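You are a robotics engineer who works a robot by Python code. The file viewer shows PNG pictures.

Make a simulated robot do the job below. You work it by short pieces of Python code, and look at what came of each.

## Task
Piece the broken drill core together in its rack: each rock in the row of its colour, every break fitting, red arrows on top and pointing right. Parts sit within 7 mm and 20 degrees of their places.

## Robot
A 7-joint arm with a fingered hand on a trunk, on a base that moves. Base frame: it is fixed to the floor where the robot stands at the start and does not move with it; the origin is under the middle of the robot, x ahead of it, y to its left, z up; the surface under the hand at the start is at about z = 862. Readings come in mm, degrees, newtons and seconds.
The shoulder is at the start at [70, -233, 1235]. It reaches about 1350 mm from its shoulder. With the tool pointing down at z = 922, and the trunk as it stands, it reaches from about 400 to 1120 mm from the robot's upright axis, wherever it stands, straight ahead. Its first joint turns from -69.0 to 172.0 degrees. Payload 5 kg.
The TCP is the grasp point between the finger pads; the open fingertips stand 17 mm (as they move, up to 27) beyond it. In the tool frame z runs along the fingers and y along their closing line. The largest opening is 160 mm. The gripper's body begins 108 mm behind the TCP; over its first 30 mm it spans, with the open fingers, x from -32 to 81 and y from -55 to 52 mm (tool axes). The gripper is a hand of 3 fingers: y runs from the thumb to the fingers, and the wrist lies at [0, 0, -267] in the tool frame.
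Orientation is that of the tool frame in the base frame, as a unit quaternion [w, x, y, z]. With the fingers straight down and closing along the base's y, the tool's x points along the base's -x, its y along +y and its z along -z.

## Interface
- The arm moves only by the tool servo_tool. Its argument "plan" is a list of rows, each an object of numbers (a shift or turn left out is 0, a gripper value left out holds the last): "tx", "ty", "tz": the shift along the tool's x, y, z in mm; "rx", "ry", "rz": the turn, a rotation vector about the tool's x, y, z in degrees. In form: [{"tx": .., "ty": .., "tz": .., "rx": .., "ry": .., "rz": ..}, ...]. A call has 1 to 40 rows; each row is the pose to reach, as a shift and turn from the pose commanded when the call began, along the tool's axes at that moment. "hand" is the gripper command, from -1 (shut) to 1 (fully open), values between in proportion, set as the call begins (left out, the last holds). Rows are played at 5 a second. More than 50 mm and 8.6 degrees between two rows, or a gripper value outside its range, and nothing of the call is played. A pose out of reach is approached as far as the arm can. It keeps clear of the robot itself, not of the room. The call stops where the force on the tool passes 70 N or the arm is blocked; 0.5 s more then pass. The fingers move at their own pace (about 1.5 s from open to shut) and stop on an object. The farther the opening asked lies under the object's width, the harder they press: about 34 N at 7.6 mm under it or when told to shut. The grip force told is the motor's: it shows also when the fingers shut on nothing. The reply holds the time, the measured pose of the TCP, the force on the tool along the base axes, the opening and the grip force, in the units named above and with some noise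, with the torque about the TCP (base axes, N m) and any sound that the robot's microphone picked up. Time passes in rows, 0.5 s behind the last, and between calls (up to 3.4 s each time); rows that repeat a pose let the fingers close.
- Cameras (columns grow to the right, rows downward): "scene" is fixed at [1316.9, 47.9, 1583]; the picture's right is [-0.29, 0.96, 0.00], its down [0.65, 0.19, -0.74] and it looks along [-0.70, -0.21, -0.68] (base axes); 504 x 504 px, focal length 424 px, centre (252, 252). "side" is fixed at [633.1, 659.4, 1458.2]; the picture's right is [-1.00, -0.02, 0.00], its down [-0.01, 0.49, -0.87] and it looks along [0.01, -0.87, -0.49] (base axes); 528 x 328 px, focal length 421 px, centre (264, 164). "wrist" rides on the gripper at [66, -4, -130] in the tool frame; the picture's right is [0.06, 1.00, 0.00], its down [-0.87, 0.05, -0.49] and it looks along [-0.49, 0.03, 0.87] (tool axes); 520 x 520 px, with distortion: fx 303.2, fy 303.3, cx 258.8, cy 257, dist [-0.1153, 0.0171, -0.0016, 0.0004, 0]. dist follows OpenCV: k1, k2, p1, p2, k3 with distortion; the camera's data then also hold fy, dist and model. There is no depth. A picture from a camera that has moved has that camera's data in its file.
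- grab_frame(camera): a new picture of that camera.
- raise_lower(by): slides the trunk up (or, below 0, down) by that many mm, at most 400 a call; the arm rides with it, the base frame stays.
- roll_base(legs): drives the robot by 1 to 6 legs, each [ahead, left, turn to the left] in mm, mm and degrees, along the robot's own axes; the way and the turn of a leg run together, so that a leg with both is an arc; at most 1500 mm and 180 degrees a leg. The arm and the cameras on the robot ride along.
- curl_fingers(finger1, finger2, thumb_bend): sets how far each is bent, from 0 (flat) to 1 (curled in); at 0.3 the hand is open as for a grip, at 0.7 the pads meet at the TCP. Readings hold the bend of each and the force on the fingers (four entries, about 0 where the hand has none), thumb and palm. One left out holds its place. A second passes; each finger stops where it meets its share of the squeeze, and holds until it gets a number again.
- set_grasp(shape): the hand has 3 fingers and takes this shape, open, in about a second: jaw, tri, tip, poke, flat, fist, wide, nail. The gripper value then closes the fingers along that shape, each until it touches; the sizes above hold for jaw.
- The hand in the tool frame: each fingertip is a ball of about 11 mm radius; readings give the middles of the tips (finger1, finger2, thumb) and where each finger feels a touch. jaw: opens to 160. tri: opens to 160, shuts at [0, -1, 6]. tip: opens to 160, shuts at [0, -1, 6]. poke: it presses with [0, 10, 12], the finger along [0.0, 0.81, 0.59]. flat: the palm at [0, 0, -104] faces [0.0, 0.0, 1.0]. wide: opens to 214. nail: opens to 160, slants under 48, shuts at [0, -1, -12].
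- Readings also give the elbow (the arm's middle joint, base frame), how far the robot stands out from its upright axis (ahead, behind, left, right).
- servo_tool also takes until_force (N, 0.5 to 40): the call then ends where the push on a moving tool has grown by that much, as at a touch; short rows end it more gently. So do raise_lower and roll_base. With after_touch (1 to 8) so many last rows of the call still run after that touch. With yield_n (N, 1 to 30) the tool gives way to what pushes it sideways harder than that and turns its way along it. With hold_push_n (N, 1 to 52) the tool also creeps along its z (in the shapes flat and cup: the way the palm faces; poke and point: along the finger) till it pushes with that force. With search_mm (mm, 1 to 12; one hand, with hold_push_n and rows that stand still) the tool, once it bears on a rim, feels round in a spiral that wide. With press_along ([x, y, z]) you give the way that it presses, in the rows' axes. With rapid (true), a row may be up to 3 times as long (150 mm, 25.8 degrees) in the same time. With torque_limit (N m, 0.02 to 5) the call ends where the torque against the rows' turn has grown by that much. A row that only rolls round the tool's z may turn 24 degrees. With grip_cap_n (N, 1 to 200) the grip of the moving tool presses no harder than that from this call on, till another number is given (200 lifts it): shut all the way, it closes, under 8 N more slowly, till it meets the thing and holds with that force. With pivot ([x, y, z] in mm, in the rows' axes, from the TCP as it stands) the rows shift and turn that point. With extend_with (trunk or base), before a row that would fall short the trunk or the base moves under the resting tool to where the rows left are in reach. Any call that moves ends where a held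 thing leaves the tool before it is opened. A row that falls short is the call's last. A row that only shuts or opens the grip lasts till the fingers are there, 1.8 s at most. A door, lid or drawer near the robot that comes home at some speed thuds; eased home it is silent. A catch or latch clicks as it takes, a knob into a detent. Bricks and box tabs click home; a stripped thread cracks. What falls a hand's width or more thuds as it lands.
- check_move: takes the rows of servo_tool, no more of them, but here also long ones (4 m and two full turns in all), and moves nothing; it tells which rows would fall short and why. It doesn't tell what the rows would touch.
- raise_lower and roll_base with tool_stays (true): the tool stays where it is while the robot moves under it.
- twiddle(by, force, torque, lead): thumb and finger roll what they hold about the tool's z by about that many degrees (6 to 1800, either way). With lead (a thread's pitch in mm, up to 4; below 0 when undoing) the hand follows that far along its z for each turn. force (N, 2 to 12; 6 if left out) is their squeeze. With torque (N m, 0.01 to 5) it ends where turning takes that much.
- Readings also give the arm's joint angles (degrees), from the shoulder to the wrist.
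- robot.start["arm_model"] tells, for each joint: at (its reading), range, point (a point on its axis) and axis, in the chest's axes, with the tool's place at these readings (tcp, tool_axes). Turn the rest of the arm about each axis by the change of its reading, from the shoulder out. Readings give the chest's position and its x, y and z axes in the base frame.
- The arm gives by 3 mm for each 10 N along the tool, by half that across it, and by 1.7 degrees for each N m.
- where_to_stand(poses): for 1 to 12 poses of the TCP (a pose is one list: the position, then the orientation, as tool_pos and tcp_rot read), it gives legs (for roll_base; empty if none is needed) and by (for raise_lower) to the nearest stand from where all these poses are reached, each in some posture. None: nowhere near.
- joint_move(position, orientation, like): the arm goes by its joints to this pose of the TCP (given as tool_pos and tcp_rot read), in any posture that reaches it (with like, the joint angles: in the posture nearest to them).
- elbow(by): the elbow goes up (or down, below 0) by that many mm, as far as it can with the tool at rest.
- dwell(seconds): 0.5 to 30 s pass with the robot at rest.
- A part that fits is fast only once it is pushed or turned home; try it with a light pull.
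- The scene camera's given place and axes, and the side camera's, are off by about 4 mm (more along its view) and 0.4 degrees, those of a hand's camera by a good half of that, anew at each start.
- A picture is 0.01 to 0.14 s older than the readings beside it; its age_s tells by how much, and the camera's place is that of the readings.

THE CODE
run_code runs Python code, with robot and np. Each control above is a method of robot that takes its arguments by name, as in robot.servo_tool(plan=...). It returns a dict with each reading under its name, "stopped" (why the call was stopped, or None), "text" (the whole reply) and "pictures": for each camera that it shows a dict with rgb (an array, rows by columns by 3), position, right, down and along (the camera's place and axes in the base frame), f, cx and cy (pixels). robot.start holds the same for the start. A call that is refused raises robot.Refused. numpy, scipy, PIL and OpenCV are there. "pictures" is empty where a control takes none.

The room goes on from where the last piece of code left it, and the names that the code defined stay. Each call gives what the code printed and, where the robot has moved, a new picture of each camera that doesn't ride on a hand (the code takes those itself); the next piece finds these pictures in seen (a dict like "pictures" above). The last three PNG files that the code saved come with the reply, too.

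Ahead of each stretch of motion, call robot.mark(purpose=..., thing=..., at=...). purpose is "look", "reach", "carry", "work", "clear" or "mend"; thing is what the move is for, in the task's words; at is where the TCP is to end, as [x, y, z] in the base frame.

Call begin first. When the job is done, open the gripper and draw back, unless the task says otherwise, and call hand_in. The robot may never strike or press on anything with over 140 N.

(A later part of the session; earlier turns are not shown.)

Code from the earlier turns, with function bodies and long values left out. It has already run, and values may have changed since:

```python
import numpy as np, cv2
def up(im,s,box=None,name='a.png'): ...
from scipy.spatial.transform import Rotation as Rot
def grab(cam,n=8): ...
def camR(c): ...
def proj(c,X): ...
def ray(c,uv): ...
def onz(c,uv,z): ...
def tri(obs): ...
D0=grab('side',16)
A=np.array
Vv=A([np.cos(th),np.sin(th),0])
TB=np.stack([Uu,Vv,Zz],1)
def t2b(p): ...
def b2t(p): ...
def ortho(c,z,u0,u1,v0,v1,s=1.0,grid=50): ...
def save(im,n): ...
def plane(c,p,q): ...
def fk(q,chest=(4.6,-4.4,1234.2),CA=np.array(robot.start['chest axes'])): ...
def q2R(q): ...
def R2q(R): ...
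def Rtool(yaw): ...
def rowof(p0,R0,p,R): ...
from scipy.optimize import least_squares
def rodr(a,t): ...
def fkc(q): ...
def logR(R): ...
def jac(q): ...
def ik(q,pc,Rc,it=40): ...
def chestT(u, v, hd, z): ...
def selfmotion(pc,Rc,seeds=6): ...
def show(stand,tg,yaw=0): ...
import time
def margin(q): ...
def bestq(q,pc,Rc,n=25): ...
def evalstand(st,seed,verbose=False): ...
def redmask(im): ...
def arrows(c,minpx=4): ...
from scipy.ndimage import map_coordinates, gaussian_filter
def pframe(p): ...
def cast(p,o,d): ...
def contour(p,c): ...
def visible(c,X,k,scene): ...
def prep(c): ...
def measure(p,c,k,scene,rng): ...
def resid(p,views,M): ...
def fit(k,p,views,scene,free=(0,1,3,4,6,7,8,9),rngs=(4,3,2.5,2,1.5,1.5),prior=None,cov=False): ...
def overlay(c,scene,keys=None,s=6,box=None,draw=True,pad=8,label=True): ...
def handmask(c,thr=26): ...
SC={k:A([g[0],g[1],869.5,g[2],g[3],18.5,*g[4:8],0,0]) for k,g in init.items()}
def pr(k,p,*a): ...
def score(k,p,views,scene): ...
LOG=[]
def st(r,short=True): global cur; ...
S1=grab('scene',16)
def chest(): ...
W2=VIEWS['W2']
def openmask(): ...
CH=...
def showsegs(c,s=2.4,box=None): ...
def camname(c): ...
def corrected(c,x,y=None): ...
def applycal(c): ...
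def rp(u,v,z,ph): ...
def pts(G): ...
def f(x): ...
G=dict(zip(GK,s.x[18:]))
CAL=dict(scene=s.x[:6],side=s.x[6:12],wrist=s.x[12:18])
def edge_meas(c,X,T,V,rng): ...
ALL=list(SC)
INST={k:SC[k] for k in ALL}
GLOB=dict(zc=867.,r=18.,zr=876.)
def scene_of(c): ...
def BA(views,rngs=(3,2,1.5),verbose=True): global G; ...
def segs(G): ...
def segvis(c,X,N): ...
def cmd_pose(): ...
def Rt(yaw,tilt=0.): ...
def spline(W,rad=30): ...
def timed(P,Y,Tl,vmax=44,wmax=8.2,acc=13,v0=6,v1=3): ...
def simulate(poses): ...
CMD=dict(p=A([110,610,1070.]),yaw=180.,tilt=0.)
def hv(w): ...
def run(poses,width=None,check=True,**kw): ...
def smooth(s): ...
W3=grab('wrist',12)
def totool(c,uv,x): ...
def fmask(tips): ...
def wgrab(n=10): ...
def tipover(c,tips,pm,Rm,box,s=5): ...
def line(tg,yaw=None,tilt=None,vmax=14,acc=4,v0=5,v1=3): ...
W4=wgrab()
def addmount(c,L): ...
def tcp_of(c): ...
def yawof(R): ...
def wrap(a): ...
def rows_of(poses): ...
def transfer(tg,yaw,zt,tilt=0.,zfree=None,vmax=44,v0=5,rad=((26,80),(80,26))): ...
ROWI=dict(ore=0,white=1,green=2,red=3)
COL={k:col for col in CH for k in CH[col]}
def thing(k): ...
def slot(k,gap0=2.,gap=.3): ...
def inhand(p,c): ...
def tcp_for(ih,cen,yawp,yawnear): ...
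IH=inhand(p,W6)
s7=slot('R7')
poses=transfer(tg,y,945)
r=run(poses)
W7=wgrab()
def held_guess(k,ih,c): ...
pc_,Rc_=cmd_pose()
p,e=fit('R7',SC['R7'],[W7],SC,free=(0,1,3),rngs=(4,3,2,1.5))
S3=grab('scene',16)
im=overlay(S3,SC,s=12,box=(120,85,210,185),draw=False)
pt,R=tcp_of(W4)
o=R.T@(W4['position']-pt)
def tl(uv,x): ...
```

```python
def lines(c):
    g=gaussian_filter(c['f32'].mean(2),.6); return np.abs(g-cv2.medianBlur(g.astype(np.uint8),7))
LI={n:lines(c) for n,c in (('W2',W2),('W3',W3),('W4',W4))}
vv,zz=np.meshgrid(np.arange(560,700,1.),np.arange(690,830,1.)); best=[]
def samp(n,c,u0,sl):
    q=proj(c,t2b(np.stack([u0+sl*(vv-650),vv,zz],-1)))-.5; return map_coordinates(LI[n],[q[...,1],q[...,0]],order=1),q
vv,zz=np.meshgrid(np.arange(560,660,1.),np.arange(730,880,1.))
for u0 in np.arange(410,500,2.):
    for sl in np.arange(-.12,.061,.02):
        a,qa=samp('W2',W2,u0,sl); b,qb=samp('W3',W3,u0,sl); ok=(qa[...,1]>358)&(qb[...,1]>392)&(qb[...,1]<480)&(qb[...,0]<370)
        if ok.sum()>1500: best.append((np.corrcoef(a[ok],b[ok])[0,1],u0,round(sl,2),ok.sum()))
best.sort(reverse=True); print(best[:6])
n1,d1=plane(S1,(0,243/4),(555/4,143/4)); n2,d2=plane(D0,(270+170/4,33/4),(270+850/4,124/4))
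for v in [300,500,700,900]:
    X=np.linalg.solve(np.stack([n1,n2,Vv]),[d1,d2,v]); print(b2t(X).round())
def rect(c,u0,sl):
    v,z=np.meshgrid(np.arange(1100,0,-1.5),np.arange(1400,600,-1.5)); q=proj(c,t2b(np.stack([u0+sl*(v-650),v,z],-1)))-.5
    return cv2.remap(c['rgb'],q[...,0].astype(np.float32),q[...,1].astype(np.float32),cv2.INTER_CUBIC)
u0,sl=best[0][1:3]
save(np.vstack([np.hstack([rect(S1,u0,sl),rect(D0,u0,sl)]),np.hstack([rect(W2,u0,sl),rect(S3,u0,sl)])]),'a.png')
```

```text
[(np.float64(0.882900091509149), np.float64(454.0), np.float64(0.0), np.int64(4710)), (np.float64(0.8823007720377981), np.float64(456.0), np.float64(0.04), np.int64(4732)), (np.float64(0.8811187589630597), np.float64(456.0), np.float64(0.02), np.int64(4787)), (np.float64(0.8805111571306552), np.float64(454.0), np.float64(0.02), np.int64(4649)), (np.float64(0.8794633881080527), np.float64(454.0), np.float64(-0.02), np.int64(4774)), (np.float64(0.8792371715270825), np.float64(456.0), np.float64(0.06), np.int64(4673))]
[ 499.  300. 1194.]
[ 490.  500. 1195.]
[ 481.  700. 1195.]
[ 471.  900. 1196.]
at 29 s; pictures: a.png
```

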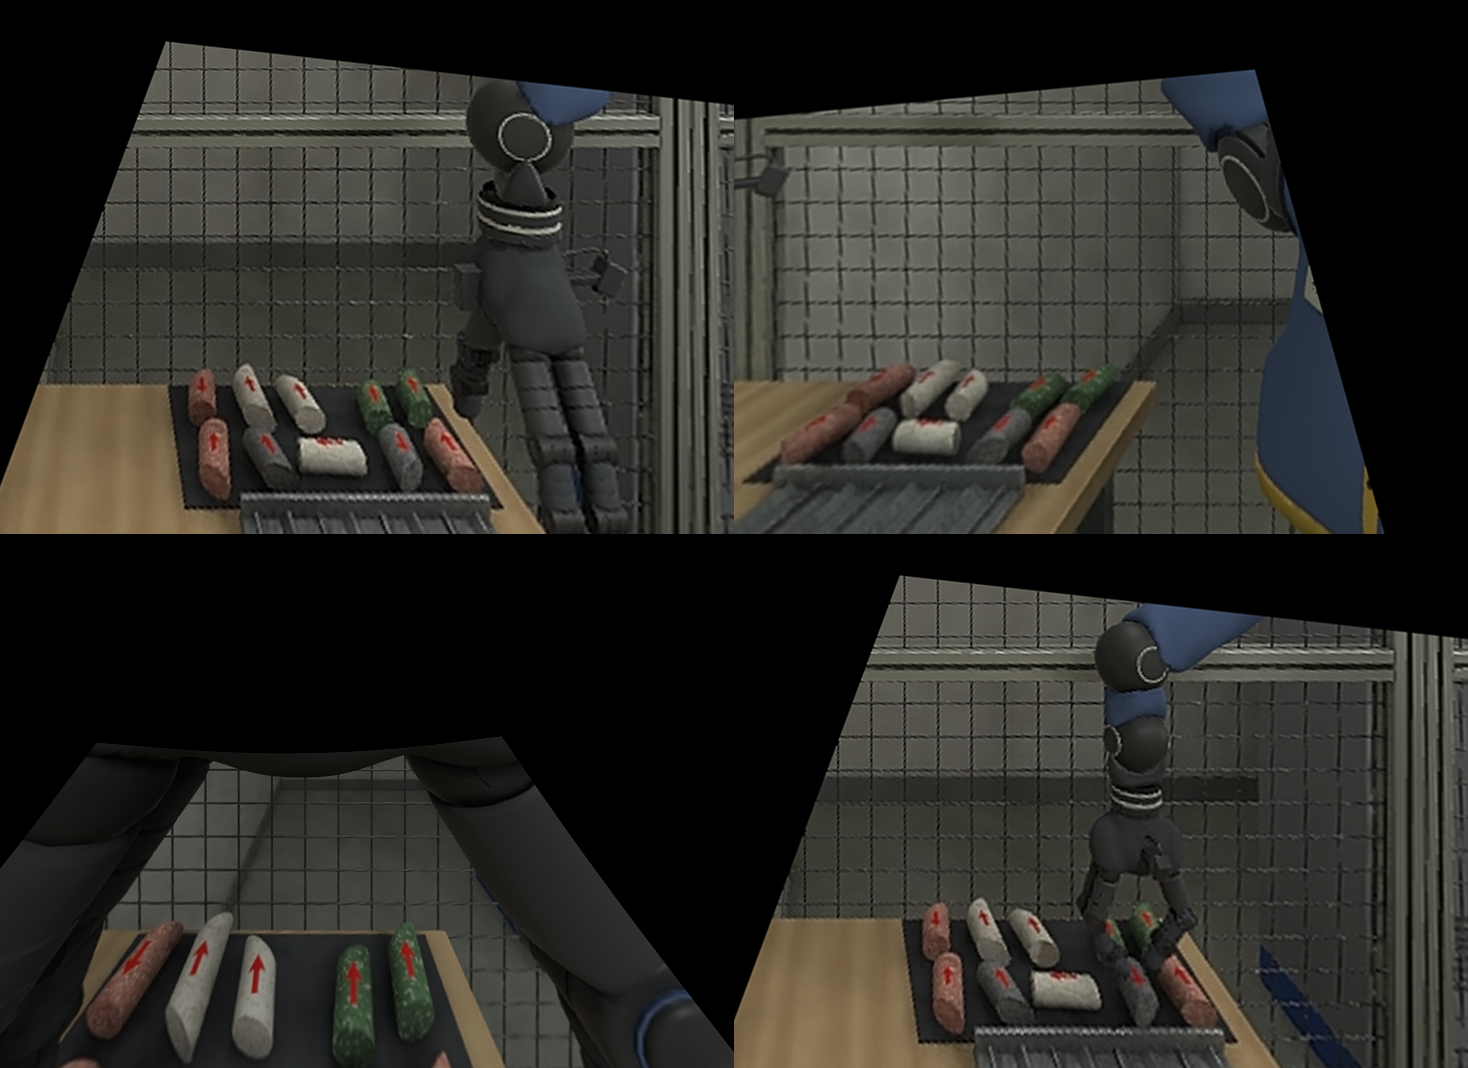

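```python
from functools import lru_cache
def surf(p):
    c,R=pframe(p); ph=np.linspace(0,2*np.pi,60,endpoint=False); y,z=18*np.cos(ph),18*np.sin(ph); xa=-p[4]/2+p[6]*y; xb=p[4]/2+p[8]*y; s=np.linspace(0,1,50)[:,None]
    X=np.stack([xa+(xb-xa)*s,y+0*s,z+0*s],-1).reshape(-1,3); return X@R.T+c
def handclear(tcp,yaw,X,yt=30.,tilt=0):
    Xl=(X-t2b(tcp))@Rt(yaw,tilt); out=[]
    for x,s,d,r in ((15,1,A([18.8,-19.6]),10.3),(-15,1,A([18.8,-19.6]),10.3),(0,-1,A([9.3,-24.3]),11.4)):
        a=A([x,s*yt,5.6]); dd=A([0,s*d[0],d[1]]); t=np.clip((Xl-a)@dd/(dd@dd),0,1); out.append((np.linalg.norm(Xl-a-t[:,None]*dd,axis=1)-r).min())
    return min(out[:2]),out[2]
SC['R7'][:]=p
SF={k:surf(SC[k]) for k in ALL}; ZG=875.5
OPT={}
for k in ALL:
    h=SC[k][3]; OPT[k]=[]
    for y in sorted({round(wrap(h)+d,1) for d in (-360,-180,0,180)}):
        pl=y-wrap(h); pl=[v for v in (pl,pl-360,pl+360) if abs(v)<1 or abs(v+180)<1]
        if not ((-200<y<90) if k[0]=='R' else (-30<y<30)): continue
        cl={j:handclear([SC[k][0],SC[k][1],ZG],y,SF[j]) for j in ALL if j!=k and np.linalg.norm(SC[j][:2]-SC[k][:2])<140}
        cl={j:(round(a,1),round(b,1)) for j,(a,b) in cl.items() if min(a,b)<4}
        OPT[k].append((y,round(pl[0]),cl)); print(k,y,round(pl[0]),{j:(float(a),float(b)) for j,(a,b) in cl.items()})
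SLOT={k:slot(k) for k in ALL}; COLS=list(CH)
def mv(a,ya,b,yb): return max(np.linalg.norm(a[:2]-b[:2]),abs(ya-yb)*5.4)*.7+.3*(np.linalg.norm(a[:2]-b[:2])+abs(ya-yb)*2)
def plan_order(state0,pos0,yaw0):
    def done(state): return {k for col,n in zip(COLS,state) for k in (CH[col][:n] if n>=0 else CH[col][n:])}
    @lru_cache(None)
    def f(state,last,yaw):
        dn=done(state)
        if len(dn)==20: return 0,()
        pos=pos0 if last is None else SLOT[last]; best=(1e9,())
        for ci,(col,n) in enumerate(zip(COLS,state)):
            if abs(n)==5: continue
            for m in ((1,-1) if n==0 else (n+np.sign(n),)):
                k=CH[col][m-1] if m>0 else CH[col][m]; s2=state[:ci]+(int(m),)+state[ci+1:]
                for y,pl,cl in OPT[k]:
                    c=mv(pos,yaw,SC[k],y)+mv(SC[k],y,SLOT[k],pl)
                    for j,(a,b) in cl.items():
                        if j not in dn: c+=500*max(0,2-a)+150*max(0,1-b)
                    if SC[k][0]>300 and abs(y)<90: c+=100
                    side=ROWI[col]+(1 if pl else -1)
                    if any(ROWI[COL[j]]==side and abs(SLOT[j][0]-SLOT[k][0])<65 for j in dn): c+=150
                    r=f(s2,k,pl)
                    if c+r[0]<best[0]: best=(c+r[0],((k,y,pl,1 if m>0 else -1),)+r[1])
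        return best
    return f(state0,None,yaw0)
t=time.time(); cost,ORDER=plan_order((0,0,0,0),A([207,581.]),-181.); print(cost,time.time()-t)
dn=set()
for k,y,pl,d in ORDER:
    cl=[o[2] for o in OPT[k] if o[0]==y][0]; side=ROWI[COL[k]]+(1 if pl else -1)
    print(k,thing(k),y,pl,d,{j:(float(v[0]),float(v[1])) for j,v in cl.items() if j not in dn},'rack nb' if any(ROWI[COL[j]]==side and abs(SLOT[j][0]-SLOT[k][0])<65 for j in dn) else ''); dn.add(k)
```

```text
L1 -5.8 -180 {'L3': (-0.0, 72.3)}
L2 -3.6 0 {}
L3 -5.4 0 {'L5': (-0.1, 72.2)}
L4 -3.0 0 {'L6': (-1.8, 71.0)}
L5 -5.9 -180 {}
L6 -8.8 -180 {'L8': (-4.2, 67.7)}
L7 -0.2 0 {'L9': (-8.8, 61.5)}
L8 8.7 0 {'L10': (-7.0, 64.2)}
L9 -6.7 0 {'L7': (59.1, -2.8)}
L10 -5.6 0 {'L8': (56.3, -2.4)}
R1 -186.5 -180 {'R3': (60.4, 3.6)}
R1 -6.5 0 {'R3': (-6.9, 63.9)}
R2 -185.5 0 {}
R2 -5.5 -180 {'R4': (-5.2, 66.8)}
R3 -168.6 -180 {'R1': (-5.3, 66.0), 'R5': (54.4, -9.2)}
R3 11.4 0 {'R5': (-10.1, 55.9)}
R4 -175.8 -180 {'R2': (-5.3, 66.6), 'R6': (62.7, -0.3)}
R4 4.2 0 {'R6': (-7.8, 62.7)}
R5 -95.6 -180 {}
R5 84.4 0 {}
R6 -171.6 -180 {'R4': (-6.6, 64.3)}
R6 8.4 0 {'R4': (64.3, 1.2)}
R7 -181.8 0 {'R5': (-5.6, 72.5), 'R9': (56.3, -5.8)}
R7 -1.8 -180 {'R9': (-10.0, 56.7)}
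R8 -185.6 -180 {'R10': (59.4, -4.5)}
R8 -5.6 0 {'R10': (-10.1, 58.4)}
R9 -176.1 -180 {'R7': (-10.2, 56.6)}
R9 3.9 0 {'R7': (56.2, -5.9)}
R10 -185.2 -180 {'R8': (-10.1, 58.2)}
R10 -5.2 0 {'R8': (59.3, -4.6)}
23561.779597826204 12.195128917694092
L10 granite piece 1 -5.6 0 1 {'L8': (56.3, -2.4)} 
L8 quartz piece 1 8.7 0 1 {} 
L6 schist piece 5 -8.8 -180 -1 {} 
R1 granite piece 2 -186.5 -180 1 {'R3': (60.4, 3.6)} 
L9 schist piece 4 -6.7 0 -1 {'L7': (59.1, -2.8)} 
R6 quartz piece 2 8.4 0 1 {'R4': (64.3, 1.2)} 
L4 schist piece 3 -3.0 0 -1 {} 
R4 quartz piece 3 4.2 0 1 {} 
R10 schist piece 2 -5.2 0 -1 {'R8': (59.3, -4.6)} rack nb
L3 quartz piece 4 -5.4 0 1 {'L5': (-0.1, 72.2)} 
R5 quartz piece 5 84.4 0 1 {} 
R8 schist piece 1 -5.6 0 -1 {} rack nb
L1 granite piece 3 -5.8 -180 1 {} 
R7 ore piece 1 -181.8 0 1 {'R9': (56.3, -5.8)} 
L2 ore piece 2 -3.6 0 1 {} 
L7 ore piece 3 -0.2 0 1 {} 
L5 ore piece 4 -5.9 -180 1 {} rack nb
R9 granite piece 4 -176.1 -180 1 {} 
R2 granite piece 5 -185.5 0 1 {} rack nb
R3 ore piece 5 11.4 0 1 {}
at 29 s; pictures: none, as the robot has not moved
```

```python
def plan_order(state0,pos0,yaw0,firsts=(None,)):
    def done(state): return {k for col,n in zip(COLS,state) for k in (CH[col][:n] if n>=0 else CH[col][n:])}
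    @lru_cache(None)
    def f(state,last,yaw,first=None):
        dn=done(state)
        if len(dn)==20: return 0,()
        pos=pos0 if last is None else SLOT[last]; best=(1e9,())
        for ci,(col,n) in enumerate(zip(COLS,state)):
            if abs(n)==5: continue
            for m in ((1,-1) if n==0 else (n+np.sign(n),)):
                k=CH[col][m-1] if m>0 else CH[col][m]; s2=state[:ci]+(int(m),)+state[ci+1:]
                if first and k!=first: continue
                for y,pl,cl in OPT[k]:
                    c=mv(pos,yaw,SC[k],y)+mv(SC[k],y,SLOT[k],pl); tight=False
                    for j,(a,b) in cl.items():
                        if j not in dn: c+=400*max(0,2-a)+100*max(0,1-b); tight|=b<-2
                    if SC[k][0]>300 and abs(y)<90: c+=100
                    side=ROWI[col]+(1 if pl else -1)
                    if any(ROWI[COL[j]]==side and abs(SLOT[j][0]-SLOT[k][0])<65 for j in dn): c+=1200 if tight else 200
                    r=f(s2,k,pl)
                    if c+r[0]<best[0]: best=(c+r[0],((k,y,pl,1 if m>0 else -1),)+r[1])
        return best
    return [f(state0,None,yaw0,x) for x in firsts]
def showorder(ORDER,dn=()):
    dn=set(dn)
    for k,y,pl,d in ORDER:
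        cl=[o[2] for o in OPT[k] if o[0]==y][0]; side=ROWI[COL[k]]+(1 if pl else -1)
        print(' ',k,thing(k),y,pl,d,{j:(float(v[0]),float(v[1])) for j,v in cl.items() if j not in dn},'rack nb' if any(ROWI[COL[j]]==side and abs(SLOT[j][0]-SLOT[k][0])<65 for j in dn) else ''); dn.add(k)
RES=plan_order((0,0,0,0),A([207,581.]),-181.,(None,'R5','R2','R8'))
for c,o in RES: print(round(c)); showorder(o)
```

```text
23572
  L10 granite piece 1 -5.6 0 1 {'L8': (56.3, -2.4)} 
  L8 quartz piece 1 8.7 0 1 {} 
  L6 schist piece 5 -8.8 -180 -1 {} 
  R1 granite piece 2 -186.5 -180 1 {'R3': (60.4, 3.6)} 
  L9 schist piece 4 -6.7 0 -1 {'L7': (59.1, -2.8)} 
  R6 quartz piece 2 8.4 0 1 {'R4': (64.3, 1.2)} 
  L4 schist piece 3 -3.0 0 -1 {} 
  R4 quartz piece 3 4.2 0 1 {} 
  R10 schist piece 2 -5.2 0 -1 {'R8': (59.3, -4.6)} rack nb
  L3 quartz piece 4 -5.4 0 1 {'L5': (-0.1, 72.2)} 
  R5 quartz piece 5 84.4 0 1 {} 
  R8 schist piece 1 -5.6 0 -1 {} rack nb
  L1 granite piece 3 -5.8 -180 1 {} 
  R7 ore piece 1 -181.8 0 1 {'R9': (56.3, -5.8)} 
  L2 ore piece 2 -3.6 0 1 {} 
  L7 ore piece 3 -0.2 0 1 {} 
  L5 ore piece 4 -5.9 -180 1 {} rack nb
  R9 granite piece 4 -176.1 -180 1 {} 
  R2 granite piece 5 -185.5 0 1 {} rack nb
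  R3 ore piece 5 11.4 0 1 {} 
24572
  R5 quartz piece 5 -95.6 -180 -1 {} 
  R8 schist piece 1 -185.6 -180 1 {'R10': (59.4, -4.5)} 
  R2 granite piece 5 -185.5 0 -1 {} 
  R3 ore piece 5 11.4 0 -1 {} 
  R9 granite piece 4 3.9 0 -1 {'R7': (56.2, -5.9)} 
  R10 schist piece 2 -5.2 0 1 {} 
  L4 schist piece 3 -3.0 0 1 {'L6': (-1.8, 71.0)} 
  L5 ore piece 4 -5.9 -180 -1 {} 
  L9 schist piece 4 -6.7 0 1 {'L7': (59.1, -2.8)} 
  L3 quartz piece 4 -5.4 0 -1 {} rack nb
  L1 granite piece 3 -5.8 -180 -1 {} 
  R4 quartz piece 3 -175.8 -180 -1 {'R6': (62.7, -0.3)} rack nb
  R1 granite piece 2 -186.5 -180 -1 {} 
  L7 ore piece 3 -0.2 0 -1 {} 
  R6 quartz piece 2 8.4 0 -1 {} 
  L10 granite piece 1 -5.6 0 -1 {'L8': (56.3, -2.4)} rack nb
  L2 ore piece 2 -3.6 0 -1 {} 
  L8 quartz piece 1 8.7 0 -1 {} 
  L6 schist piece 5 -8.8 -180 1 {} rack nb
  R7 ore piece 1 -181.8 0 -1 {} 
24581
  R2 granite piece 5 -185.5 0 -1 {} 
  R5 quartz piece 5 84.4 0 -1 {} 
  R3 ore piece 5 11.4 0 -1 {} 
  R9 granite piece 4 3.9 0 -1 {'R7': (56.2, -5.9)} 
  L5 ore piece 4 -5.9 -180 -1 {} 
  R8 schist piece 1 -185.6 -180 1 {'R10': (59.4, -4.5)} 
  R10 schist piece 2 -5.2 0 1 {} 
  L4 schist piece 3 -3.0 0 1 {'L6': (-1.8, 71.0)} 
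  L9 schist piece 4 -6.7 0 1 {'L7': (59.1, -2.8)} 
  L3 quartz piece 4 -5.4 0 -1 {} rack nb
  L1 granite piece 3 -5.8 -180 -1 {} 
  R4 quartz piece 3 -175.8 -180 -1 {'R6': (62.7, -0.3)} rack nb
  R1 granite piece 2 -186.5 -180 -1 {} 
  L7 ore piece 3 -0.2 0 -1 {} 
  R6 quartz piece 2 8.4 0 -1 {} 
  L10 granite piece 1 -5.6 0 -1 {'L8': (56.3, -2.4)} rack nb
  L2 ore piece 2 -3.6 0 -1 {} 
  L8 quartz piece 1 8.7 0 -1 {} 
  L6 schist piece 5 -8.8 -180 1 {} rack nb
  R7 ore piece 1 -181.8 0 -1 {} 
24272
  R8 schist piece 1 -185.6 -180 1 {'R10': (59.4, -4.5)} 
  R5 quartz piece 5 -95.6 -180 -1 {} 
  R2 granite piece 5 -185.5 0 -1 {} 
  R3 ore piece 5 11.4 0 -1 {} 
  R9 granite piece 4 3.9 0 -1 {'R7': (56.2, -5.9)} 
  R10 schist piece 2 -5.2 0 1 {} 
  L4 schist piece 3 -3.0 0 1 {'L6': (-1.8, 71.0)} 
  L5 ore piece 4 -5.9 -180 -1 {} 
  L9 schist piece 4 -6.7 0 1 {'L7': (59.1, -2.8)} 
  L3 quartz piece 4 -5.4 0 -1 {} rack nb
  L1 granite piece 3 -5.8 -180 -1 {} 
  R4 quartz piece 3 -175.8 -180 -1 {'R6': (62.7, -0.3)} rack nb
  R1 granite piece 2 -186.5 -180 -1 {} 
  L7 ore piece 3 -0.2 0 -1 {} 
  R6 quartz piece 2 8.4 0 -1 {} 
  L10 granite piece 1 -5.6 0 -1 {'L8': (56.3, -2.4)} rack nb
  L2 ore piece 2 -3.6 0 -1 {} 
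  L8 quartz piece 1 8.7 0 -1 {} 
  L6 schist piece 5 -8.8 -180 1 {} rack nb
  R7 ore piece 1 -181.8 0 -1 {}
at 29 s; pictures: none, as the robot has not moved
```

```python
ORDER=list(RES[1][1])
def resync():
    pc_,Rc_=cmd_pose(); y=yawof(Rc_); y=CMD['yaw']+wrap(y-CMD['yaw']) if abs(wrap(y-CMD['yaw']))<90 else None
    rv=Rot.from_matrix(Rtool(yawof(Rc_)).T@Rc_).as_rotvec(degrees=True); CMD.update(p=b2t(pc_),yaw=y,tilt=rv[0],pitch=rv[1]); print('resync',CMD)
CMD['yaw']=-181.; resync()
def rows_of(poses):
    p0=t2b(CMD['p']); R0=Rt(CMD['yaw'],CMD['tilt'])@rodr(A([0,1.,0]),np.radians(CMD.get('pitch',0))); rows=[]
    for p,y,tl in poses:
        r=rowof(p0,R0,t2b(p),Rt(y,tl)); v=A([r['rx'],r['ry'],r['rz']]); want=-(y-CMD['yaw']); n=np.linalg.norm(v)
        if n>90 and v[2]*want<0: v=v/n*(n-360); r.update(rx=float(v[0]),ry=float(v[1]),rz=float(v[2]))
        rows.append({k:round(x,3) for k,x in r.items()})
    return rows
def run(poses,width=None,check=True,**kw):
    rows=rows_of(poses)
    if check:
        r=robot.check_move(plan=rows)
        if 'would fall short' in r: raise RuntimeError(r['would fall short'])
    if width is not None: kw['hand']=hv(width)
    r=st(robot.servo_tool(plan=rows,**kw))
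    CMD.update(p=A(poses[-1][0],float).copy(),yaw=poses[-1][1],tilt=poses[-1][2],pitch=0)
    extra=[l for l in r['text'].split('\n') if l.split(':')[0] not in LOG[0] and not l.startswith('joints allow')]
    print('   tips',r['fingertips'],r['finger forces'],extra)
    if r['stopped']:
        ym=yawof(q2R(r['tcp_rot'])); CMD['yaw']=min((q[1] for q in poses),key=lambda y:abs(wrap(y-ym))); resync()
    return r
def localize(c,keys,rngs=(4,3,2,1.5)):
    """small pose correction of one wrist view against the static map and the resting pieces in keys"""
    c['inst']={k:k for k in keys}; x=np.zeros(6); sg=A([.7,.7,.7,.08,.08,.08])
    for rg in rngs:
        c['dev']=x.copy(); applycal(c); X,T,N=segs(G); Ms=[]
        V=segvis(c,X,N)
        for k in c.get('occ',()): V&=visible(c,X,None,{}) & ~(cast(SC[k]+A([0,0,0,0,10,4,0,0,0,0,0,0]),c['position'],(X-c['position'])/np.linalg.norm(X-c['position'],axis=1)[:,None])[0]<1e8)
        m=edge_meas(c,X,T,V,rg)
        if m is not None: Ms.append((X[m[0]],m,1))
        for k in keys:
            if np.linalg.norm(t2b(SC[k][:3])[:2]-c['position'][:2])>300: continue
            m=measure(SC[k],c,k,SC,rg)
            if m is not None: Ms.append((contour(SC[k],c)[0][m[0]],m,.6))
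        def f(x):
            cc=corrected(c,CAL['wrist'],x); return np.r_[np.concatenate([((proj(cc,X)-m[1])*m[2]).sum(1)*m[3]*w for X,m,w in Ms]),x/sg*.5]
        x=least_squares(f,x,loss='cauchy',f_scale=max(.5,rg/3),x_scale=sg).x
    c['dev']=x; applycal(c); return x
k='R5'; p=SC[k]; y=-95.6
robot.mark(purpose='reach',thing=thing(k),at=t2b([p[0],p[1],ZG]).tolist())
poses=transfer([p[0],p[1],905],y,928,rad=((10,30),(35,20))); print(len(poses),simulate(poses))
r=run(poses,width=42)
W8=wgrab(); addmount(W8,cur); print(localize(W8,[j for j in ALL if j!=k]).round(2))
p,e=fit(k,SC[k],[W8],SC,free=(0,1,3)); pr(k,SC[k]); pr(k,p,e); print(b2t(tcp_of(W8)[0]))
save(showsegs(W8),'a.png')
```

```text
resync {'p': array([207.18435489, 580.86765564, 916.5       ]), 'yaw': np.float64(-181.02104219544526), 'tilt': np.float64(-0.3922853374635665), 'pitch': np.float64(-0.014642470308193257)}
15 {'q': [79, 72, -107, 84, -62, -1, 21], 'margin': 19, 'elbow_u': 300, 'j7': (21, 106)}
t32.6 stop: None tcp [209.5 671.2 906.9] yaw -95.3 tilt 0.0 F [0.7 0.5 0.1] w 42.6 g 0.0 q [81, 72, -109, 85, -62, -1, 21] el [269, 295, 1472]
   tips [[15.5, 30.7, 6.3], [-15.0, 31.1, 6.4], [0.2, -32.9, 4.3]] [0.1, 0.0, 0.0, 0.0, 0.0, 0.0] []
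[1.38 0.57 0.44 0.14 0.45 0.27]
R5   u  209.6 v 670.9 z 872.8 yaw  84.4 L  70.4 r 18.0 tail(-0.36  0.00) head( 0.00  0.00) roll  0.0
R5   u  209.7 v 671.4 z 872.8 yaw  83.6 L  70.4 r 18.0 tail(-0.36  0.00) head( 0.00  0.00) roll  0.0 0.16
[209.00324638 671.74592417 905.98706014]
at 33 s; pictures: scene, side, a.png
```

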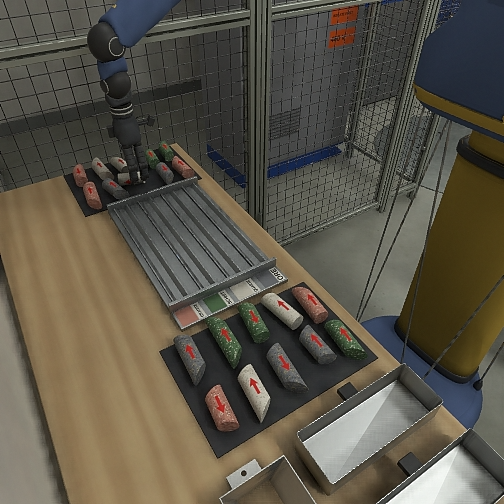

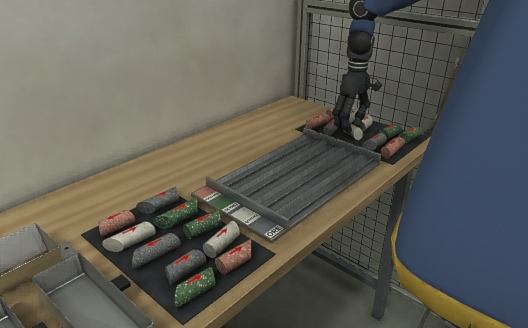

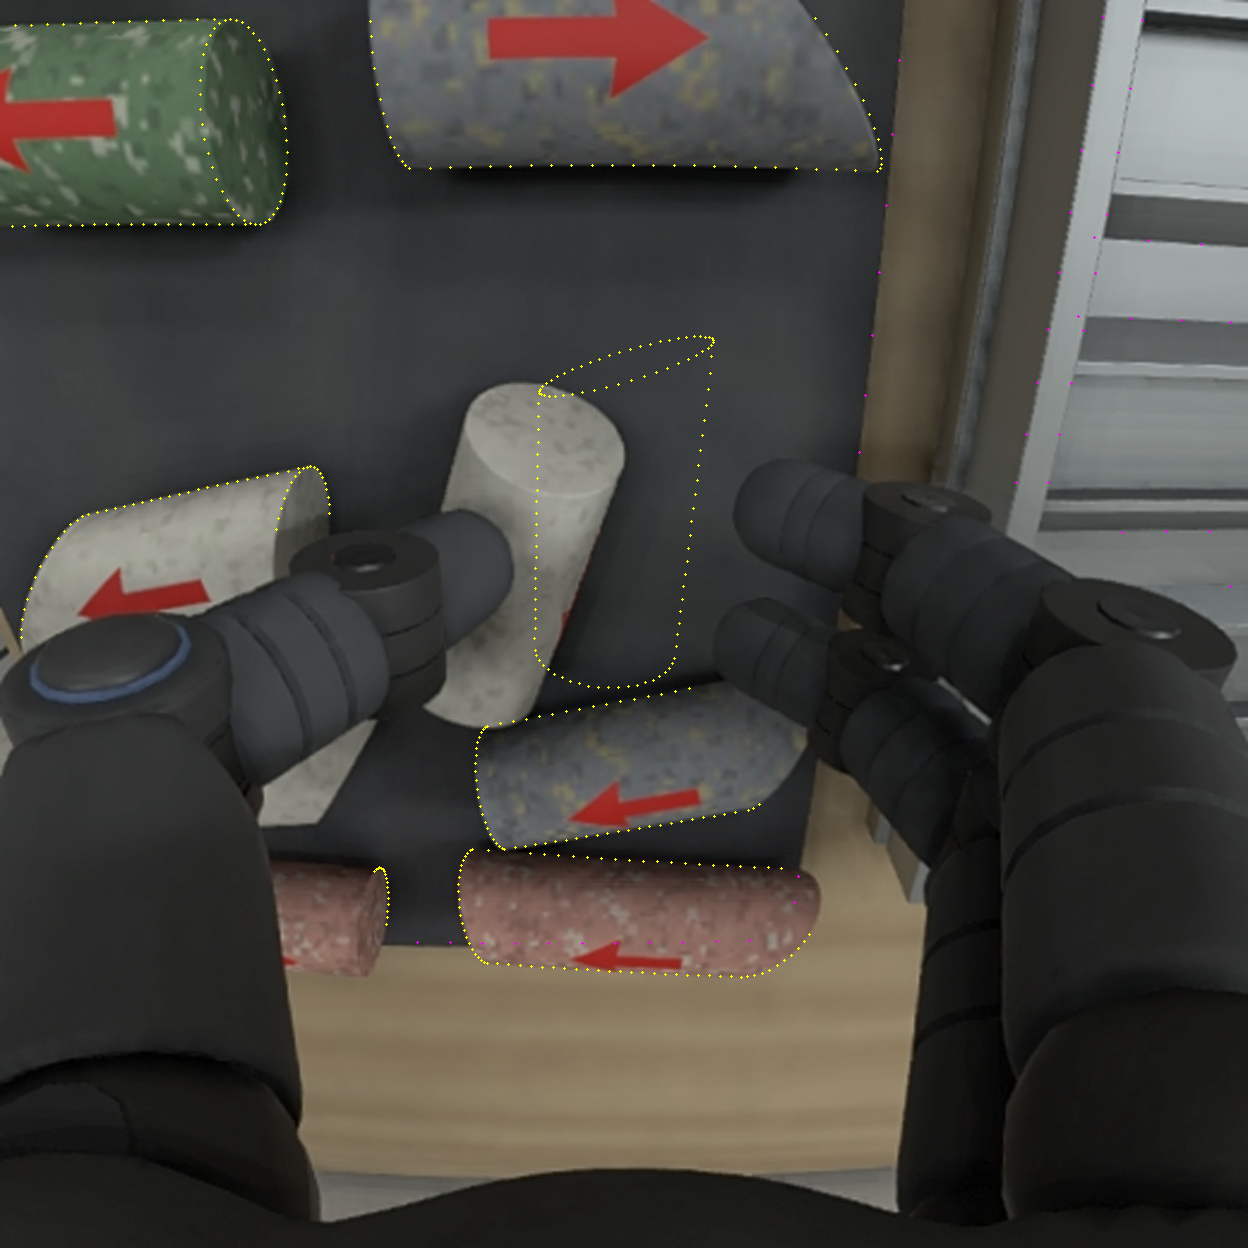

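```python
print(cur['text'])
for q in poses: print(q[0].round(),round(q[1]),end=' | ')
S4=applycal(grab('scene',16)); D4=applycal(grab('side',16)); W8b=wgrab()
print(np.abs(W8b['f32']-W8['f32']).mean())
a=overlay(S4,SC,s=10,box=(95,140,175,205),draw=False); b=overlay(D4,SC,s=10,box=(315,95,395,160),draw=False)
c_=overlay(S3,SC,s=10,box=(95,140,175,205),draw=False); d=overlay(D0,SC,s=10,box=(315,95,395,160),draw=False)
save(np.vstack([np.hstack([a,b]),np.hstack([c_,d])]),'a.png')
res=[]
for roll in (-100,-80,-60):
  for yaw in (88,95,102):
    p=SC['R5'].copy(); p[[0,1,3,10]]=[231,678,yaw,roll]
    p,e=fit('R5',p,[W8],SC,free=(0,1,3,10),rngs=(12,8,6,4,3,2,1.5)); res.append((score('R5',p,[W8],SC),p))
res.sort(key=lambda x:-x[0])
for s_,p in res[:3]: pr('R5',p,s_)
p=res[0][1]; p2,e=fit('R5',p,[W8],SC,free=(0,1,2,3,10,11),rngs=(4,3,2,1.5)); pr('R5',p2,p2[11],score('R5',p2,[W8],SC))
sc=dict(SC); sc['R5']=p; save(overlay(W8,sc,s=5,box=(120,130,340,350)),'b.png')
```

```text
time_s: 32.6
tool_pos: [367.0, -599.7, 906.9]
tcp_rot: [0.0, 0.395, 0.919, 0.0]
ft_force: [-0.1, -0.8, 0.1]
torque: [-0.01, 0.01, 0.01]
width: 42.6
grasp_force: 0.0
shape: jaw
bend: [0.6, 0.6, 0.59]
finger forces: [0.1, 0.0, 0.0, 0.0, 0.0, 0.0]
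fingertips: [[15.5, 30.7, 6.3], [-15.0, 31.1, 6.4], [0.2, -32.9, 4.3]]
joint angles: [80.7, 72.3, -108.6, 84.8, -62.4, -0.8, 20.8]
elbow: [44.2, -396.7, 1471.9]
joints allow a turn about the tool's z of: [150.0, -200.0]
trunk travel left (down, up): [-910.0, 30.0]
robot x, y, heading: [304.3, 368.4, -38.6]
stands out: [705.0, 280.0, 280.0, 846.0]
chest position: [305.6, 353.7, 1514.9]
chest axes: [[0.7804, -0.6252, -0.0034], [0.6252, 0.7804, 0.0065], [-0.0014, -0.0072, 1.0]]
[207. 584. 923.] -180 | [207. 589. 926.] -176 | [208. 597. 927.] -170 | [208. 605. 928.] -162 | [208. 612. 928.] -154 | [208. 619. 928.] -146 | [208. 626. 928.] -139 | [209. 632. 928.] -131 | [209. 639. 928.] -123 | [209. 646. 927.] -115 | [209. 654. 926.] -108 | [209. 660. 924.] -102 | [209. 666. 920.] -98 | [210. 670. 912.] -96 | [210. 671. 905.] -96 | 0.9235927
R5   u  236.6 v 683.3 z 872.8 yaw  68.5 L  70.4 r 18.0 tail(-0.36  0.00) head( 0.00  0.00) roll-90.0 0.79
R5   u  236.6 v 683.3 z 872.8 yaw  68.5 L  70.4 r 18.0 tail(-0.36  0.00) head( 0.00  0.00) roll-90.0 0.79
R5   u  236.6 v 683.3 z 872.8 yaw  68.5 L  70.4 r 18.0 tail(-0.36  0.00) head( 0.00  0.00) roll-90.0 0.79
R5   u  236.6 v 683.5 z 872.5 yaw  68.5 L  70.4 r 18.0 tail(-0.36  0.00) head( 0.00  0.00) roll-91.6 0.86 0.83
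at 33 s; pictures: a.png, b.png
```

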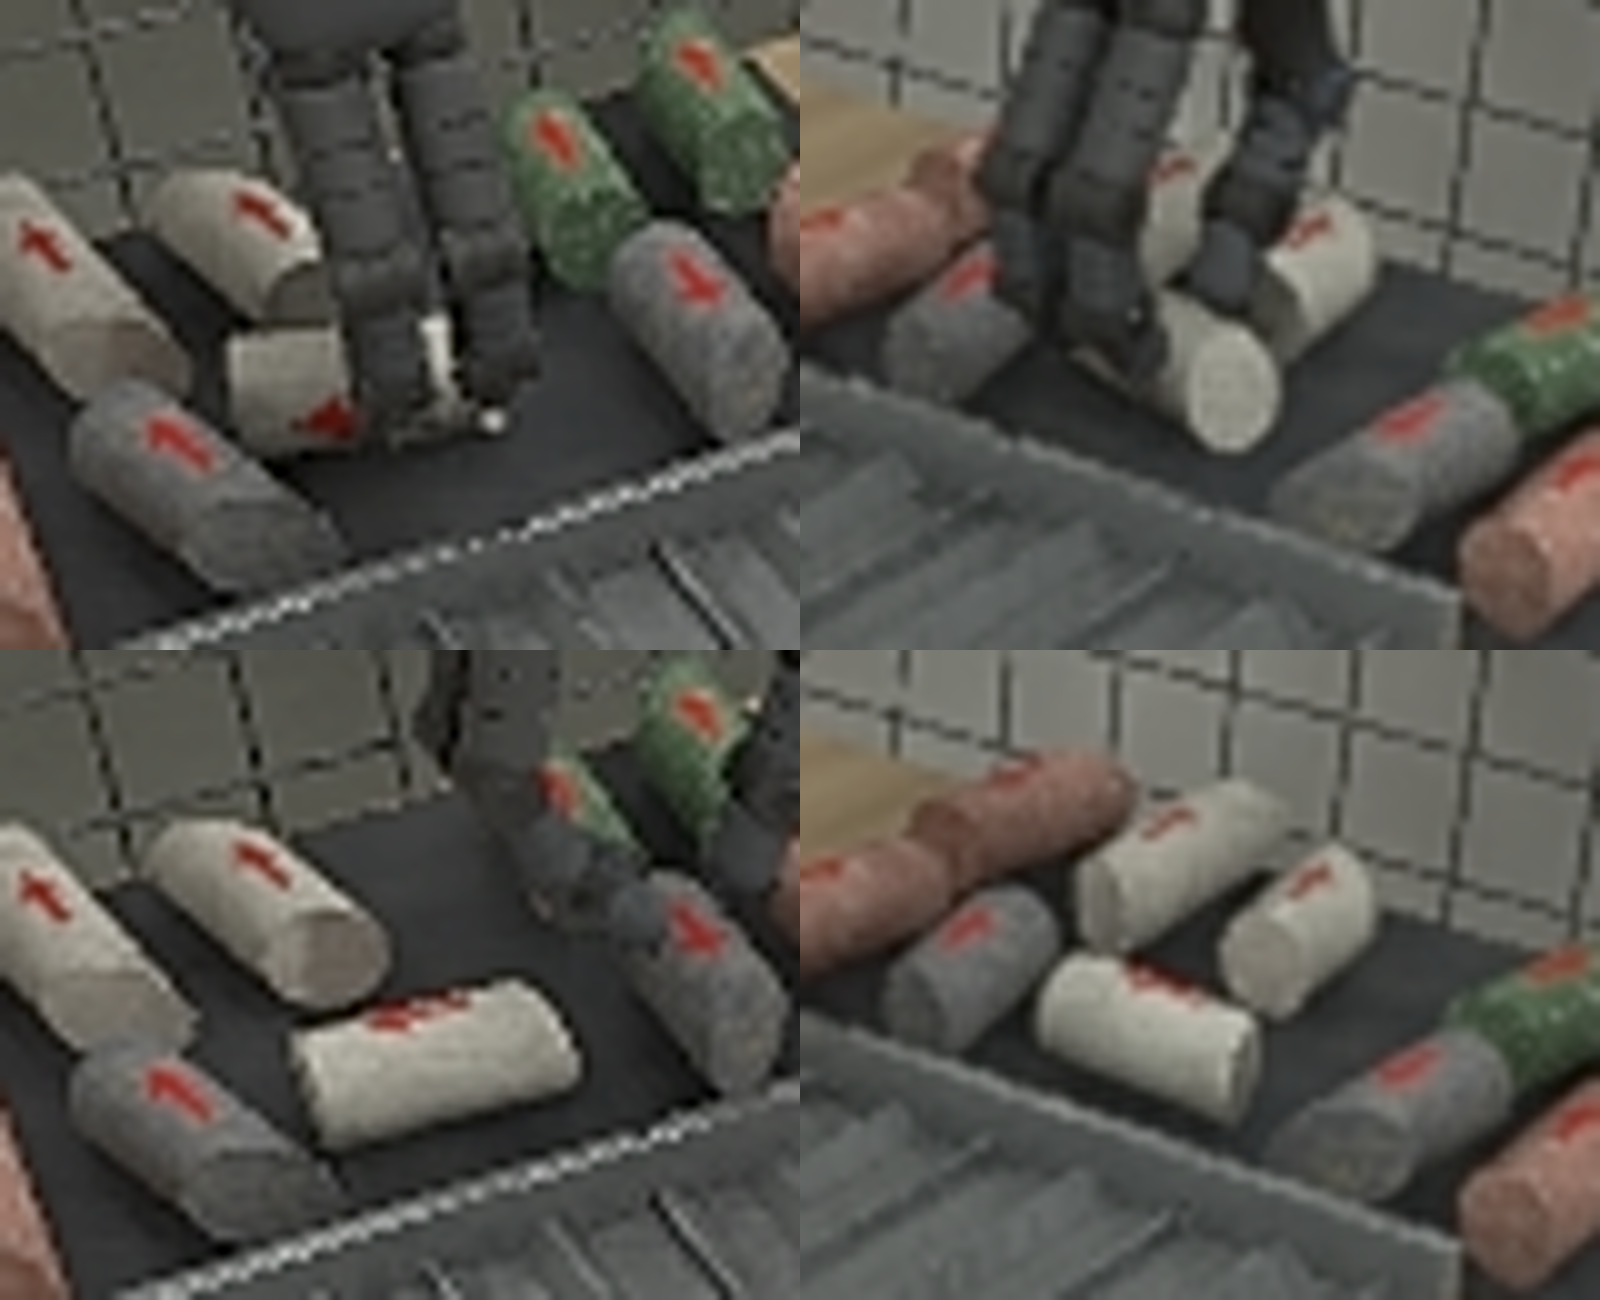

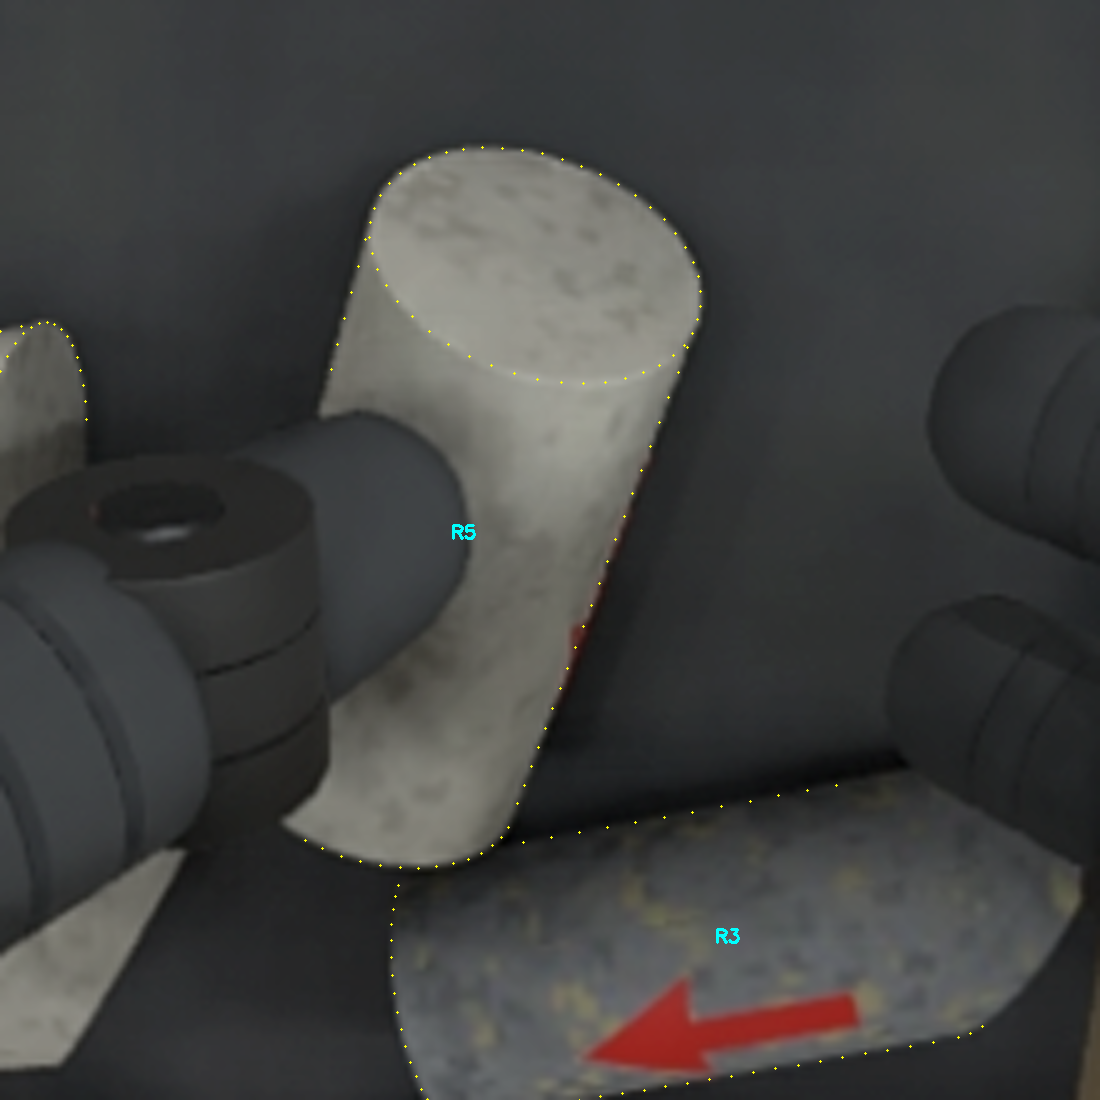

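```python
R5_0=SC['R5'].copy(); INST['R5']=R5_0.copy(); INST['R7']=SC['R7'].copy(); INST['R7'][[0,1,3]]=[209.4,580.6,178.5]
for k in ALL:
    if k not in('R5','R7'): INST[k]=INST[k].copy()
SC['R5']=res[0][1].copy(); SC['R7']=SC['R7'].copy()
def mkopt(keys):
    SF={k:surf(SC[k]) for k in keys}
    for k in keys:
        h=SC[k][3]; OPT[k]=[]
        for y in sorted({round(wrap(h)+d,1) for d in (-360,-180,0,180)}):
            pl=y-wrap(h); pl=[v for v in (pl,pl-360,pl+360) if abs(v)<1 or abs(v+180)<1]
            if not ((-200<y<90) if k[0]=='R' else (-30<y<30)): continue
            cl={j:handclear([SC[k][0],SC[k][1],ZG],y,SF[j]) for j in keys if j!=k and np.linalg.norm(SC[j][:2]-SC[k][:2])<140}
            cl={j:(round(a,1),round(b,1)) for j,(a,b) in cl.items() if min(a,b)<4}
            if k=='R5': cl.update(R6=(-50,-50),R4=(-50,-50))
            OPT[k].append((y,round(pl[0]),cl))
mkopt(ALL)
for k in ('R7','R3','R5','R6','R4'): print(k,[(y,pl,{j:(float(a),float(b)) for j,(a,b) in cl.items()}) for y,pl,cl in OPT[k]])
RES=plan_order((0,0,0,0),A([209,671.]),-95.6,('R7','R2','R8','R3'))
for c,o in RES: print(round(c)); showorder(o)
```

```text
R7 [(np.float64(-181.8), 0, {'R9': (56.3, -5.8)}), (np.float64(-1.8), -180, {'R9': (-10.0, 56.7)})]
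R3 [(np.float64(-168.6), -180, {'R1': (-5.3, 66.0), 'R5': (47.3, 3.2)}), (np.float64(11.4), 0, {'R5': (-10.2, 49.5)})]
R5 [(np.float64(-111.5), -180, {'R3': (3.8, 53.6), 'R6': (-50.0, -50.0), 'R4': (-50.0, -50.0)}), (np.float64(68.5), 0, {'R6': (-50.0, -50.0), 'R4': (-50.0, -50.0)})]
R6 [(np.float64(-171.6), -180, {'R4': (-6.6, 64.3)}), (np.float64(8.4), 0, {'R4': (64.3, 1.2)})]
R4 [(np.float64(-175.8), -180, {'R2': (-5.3, 66.6), 'R6': (62.7, -0.3)}), (np.float64(4.2), 0, {'R6': (-7.8, 62.7)})]
22763
  R7 ore piece 1 -181.8 0 1 {'R9': (56.3, -5.8)} 
  L10 granite piece 1 -5.6 0 1 {'L8': (56.3, -2.4)} 
  L8 quartz piece 1 8.7 0 1 {} rack nb
  L6 schist piece 5 -8.8 -180 -1 {} 
  R1 granite piece 2 -186.5 -180 1 {'R3': (60.4, 3.6)} 
  L9 schist piece 4 -6.7 0 -1 {'L7': (59.1, -2.8)} 
  R6 quartz piece 2 8.4 0 1 {'R4': (64.3, 1.2)} 
  L4 schist piece 3 -3.0 0 -1 {} 
  R4 quartz piece 3 4.2 0 1 {} 
  L2 ore piece 2 -3.6 0 1 {} 
  L7 ore piece 3 -0.2 0 1 {} 
  L5 ore piece 4 -5.9 -180 1 {} 
  R10 schist piece 2 -5.2 0 -1 {'R8': (59.3, -4.6)} rack nb
  L3 quartz piece 4 -5.4 0 1 {} rack nb
  R5 quartz piece 5 68.5 0 1 {} 
  R8 schist piece 1 -5.6 0 -1 {} rack nb
  L1 granite piece 3 -5.8 -180 1 {} 
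  R9 granite piece 4 -176.1 -180 1 {} 
  R2 granite piece 5 -185.5 0 1 {} rack nb
  R3 ore piece 5 11.4 0 1 {} 
23534
  R2 granite piece 5 -185.5 0 -1 {} 
  R9 granite piece 4 3.9 0 -1 {'R7': (56.2, -5.9)} 
  L1 granite piece 3 -5.8 -180 -1 {'L3': (-0.0, 72.3)} 
  R1 granite piece 2 -186.5 -180 -1 {'R3': (60.4, 3.6)} 
  L10 granite piece 1 -5.6 0 -1 {'L8': (56.3, -2.4)} 
  L8 quartz piece 1 8.7 0 1 {} 
  L6 schist piece 5 -8.8 -180 -1 {} rack nb
  R7 ore piece 1 -181.8 0 1 {} 
  L9 schist piece 4 -6.7 0 -1 {'L7': (59.1, -2.8)} 
  R6 quartz piece 2 8.4 0 1 {'R4': (64.3, 1.2)} 
  L4 schist piece 3 -3.0 0 -1 {} 
  R4 quartz piece 3 4.2 0 1 {} 
  R10 schist piece 2 -5.2 0 -1 {'R8': (59.3, -4.6)} rack nb
  L2 ore piece 2 -3.6 0 1 {} 
  L7 ore piece 3 -0.2 0 1 {} 
  L5 ore piece 4 -5.9 -180 1 {} 
  R8 schist piece 1 -185.6 -180 -1 {} rack nb
  L3 quartz piece 4 -5.4 0 1 {} rack nb
  R5 quartz piece 5 68.5 0 1 {} 
  R3 ore piece 5 11.4 0 1 {} 
24347
  R8 schist piece 1 -185.6 -180 1 {'R10': (59.4, -4.5)} 
  R10 schist piece 2 -185.2 -180 1 {} 
  R7 ore piece 1 -181.8 0 1 {'R9': (56.3, -5.8)} 
  L10 granite piece 1 -5.6 0 1 {'L8': (56.3, -2.4)} rack nb
  L8 quartz piece 1 8.7 0 1 {} rack nb
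  L4 schist piece 3 -3.0 0 1 {'L6': (-1.8, 71.0)} 
  R6 quartz piece 2 8.4 0 1 {'R4': (64.3, 1.2)} 
  L9 schist piece 4 -6.7 0 1 {'L7': (59.1, -2.8)} 
  R4 quartz piece 3 4.2 0 1 {} 
  L2 ore piece 2 -3.6 0 1 {} 
  L7 ore piece 3 -0.2 0 1 {} 
  L5 ore piece 4 -5.9 -180 1 {} 
  R1 granite piece 2 -186.5 -180 1 {'R3': (60.4, 3.6)} 
  L3 quartz piece 4 -5.4 0 1 {} rack nb
  L1 granite piece 3 -5.8 -180 1 {} 
  R5 quartz piece 5 -111.5 -180 1 {'R3': (3.8, 53.6)} 
  R9 granite piece 4 -176.1 -180 1 {} 
  R2 granite piece 5 -185.5 0 1 {} 
  R3 ore piece 5 11.4 0 1 {} 
  L6 schist piece 5 -8.8 -180 1 {} rack nb
26603
  R3 ore piece 5 -168.6 -180 -1 {'R1': (-5.3, 66.0), 'R5': (47.3, 3.2)} 
  L10 granite piece 1 -5.6 0 1 {'L8': (56.3, -2.4)} 
  L8 quartz piece 1 8.7 0 1 {} 
  L6 schist piece 5 -8.8 -180 -1 {} 
  R1 granite piece 2 -186.5 -180 1 {} 
  L5 ore piece 4 -5.9 -180 -1 {} 
  L9 schist piece 4 -6.7 0 -1 {'L7': (59.1, -2.8)} 
  R6 quartz piece 2 8.4 0 1 {'R4': (64.3, 1.2)} 
  L4 schist piece 3 -3.0 0 -1 {} 
  R4 quartz piece 3 4.2 0 1 {} 
  L7 ore piece 3 -0.2 0 -1 {} 
  R10 schist piece 2 -5.2 0 -1 {'R8': (59.3, -4.6)} rack nb
  L2 ore piece 2 -3.6 0 -1 {} 
  L3 quartz piece 4 -5.4 0 1 {} rack nb
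  R8 schist piece 1 -5.6 0 -1 {} rack nb
  L1 granite piece 3 -5.8 -180 1 {} 
  R5 quartz piece 5 -111.5 -180 1 {} rack nb
  R7 ore piece 1 -181.8 0 -1 {'R9': (56.3, -5.8)} 
  R9 granite piece 4 3.9 0 1 {} rack nb
  R2 granite piece 5 -5.5 -180 1 {}
at 33 s; pictures: none, as the robot has not moved
```

```python
def chain_clear(tcp,yaw,tilt,X,yt):
    return handclear(tcp,yaw,X,yt,tilt)
def rails(k):
    s=SLOT[k]; P=[]
    for dv in (-70,0,70):
        for sg in (-1,1):
            for (a,b) in ((17,9.2),(18,8.5),(19.2,7.2)): P+=[[s[0]+du,s[1]+dv+sg*a,G['zf']+b] for du in range(-30,31,3)]
    return t2b(A(P))
def grasp_pose(p,yaw,tilt,ax=0.,lat=0.,h=0.):
    """TCP so that the tips' mid-height passes h above the axis; lat along tool y; ax along the arrow"""
    c,R=pframe(p); Rg=Rt(yaw,tilt); return b2t(c+R[:,0]*ax+Rg[:,1]*lat-Rg[:,2]*(5.6+h))
def clear_report(k,yaw,tilt,ax,lat,h,w,keys):
    g=grasp_pose(SC[k],yaw,tilt,ax,lat,h); yt=w/2+11; o=[handclear(g,yaw,surf(SC[k]),yt,tilt)]
    nb=[handclear(g,yaw,surf(SC[j]),yt,tilt) for j in keys if j!=k and np.linalg.norm(SC[j][:2]-SC[k][:2])<140] or [(99,99)]
    zlow=min((t2b(g)+Rt(yaw,tilt)@A([0,s*yt,5.6]))[2] for s in (-1,1))-10.5-(GLOB['zc']-18)
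    return 'own f%.1f t%.1f  nb f%.1f t%.1f  mat %.1f'%(*o[0],*A(nb).min(0),zlow)
for tilt in (0,4,8,12):
    print('R7',tilt,clear_report('R7',-181.8,tilt,0,1,1,39,ALL),'|',-tilt,clear_report('R7',-181.8,-tilt,0,1,1,39,ALL))
p=SC['R7'].copy(); p[:3]=SLOT['R7']; p[3]=0
for tilt in (0,4,8,12):
    for h in (-2,0,2): print(tilt,h,np.round(handclear(grasp_pose(p,0,tilt,0,0,h),0,rails('R7'),26,tilt),1),np.round(handclear(grasp_pose(p,0,tilt,0,0,h),0,rails('R7'),30,tilt),1),end=' ; ')
    print()
```

```text
R7 0 own f3.2 t0.2  nb f15.0 t-4.0  mat 8.5 | 0 own f3.2 t0.2  nb f15.0 t-4.0  mat 8.5
R7 4 own f3.3 t0.1  nb f13.1 t-2.7  mat 6.3 | -4 own f3.2 t0.2  nb f17.4 t-5.5  mat 6.4
R7 8 own f3.2 t0.2  nb f11.6 t-1.7  mat 4.1 | -8 own f3.3 t0.1  nb f20.2 t-7.3  mat 4.4
R7 12 own f3.2 t0.2  nb f10.5 t-0.8  mat 1.9 | -12 own f3.2 t0.2  nb f23.3 t-9.3  mat 2.3
0 -2 [ 0.8 -0.3] [3.7 2.6] ; 0 0 [2.2 1.1] [5.1 4. ] ; 0 2 [3.8 2.7] [6.4 5.3] ; 
4 -2 [-0.6  1. ] [2.3 4.1] ; 4 0 [0.8 2.5] [3.6 5.3] ; 4 2 [2.4 4.1] [5.  6.7] ; 
8 -2 [-2.1  2.4] [1.  5.4] ; 8 0 [-0.5  3.9] [2.2 6.7] ; 8 2 [1.  5.4] [3.6 8.1] ; 
12 -2 [-3.5  3.8] [-0.2  6.8] ; 12 0 [-2.   5.2] [0.9 8.1] ; 12 2 [-0.3  6.8] [2.2 9.5] ;
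at 33 s; pictures: none, as the robot has not moved
```

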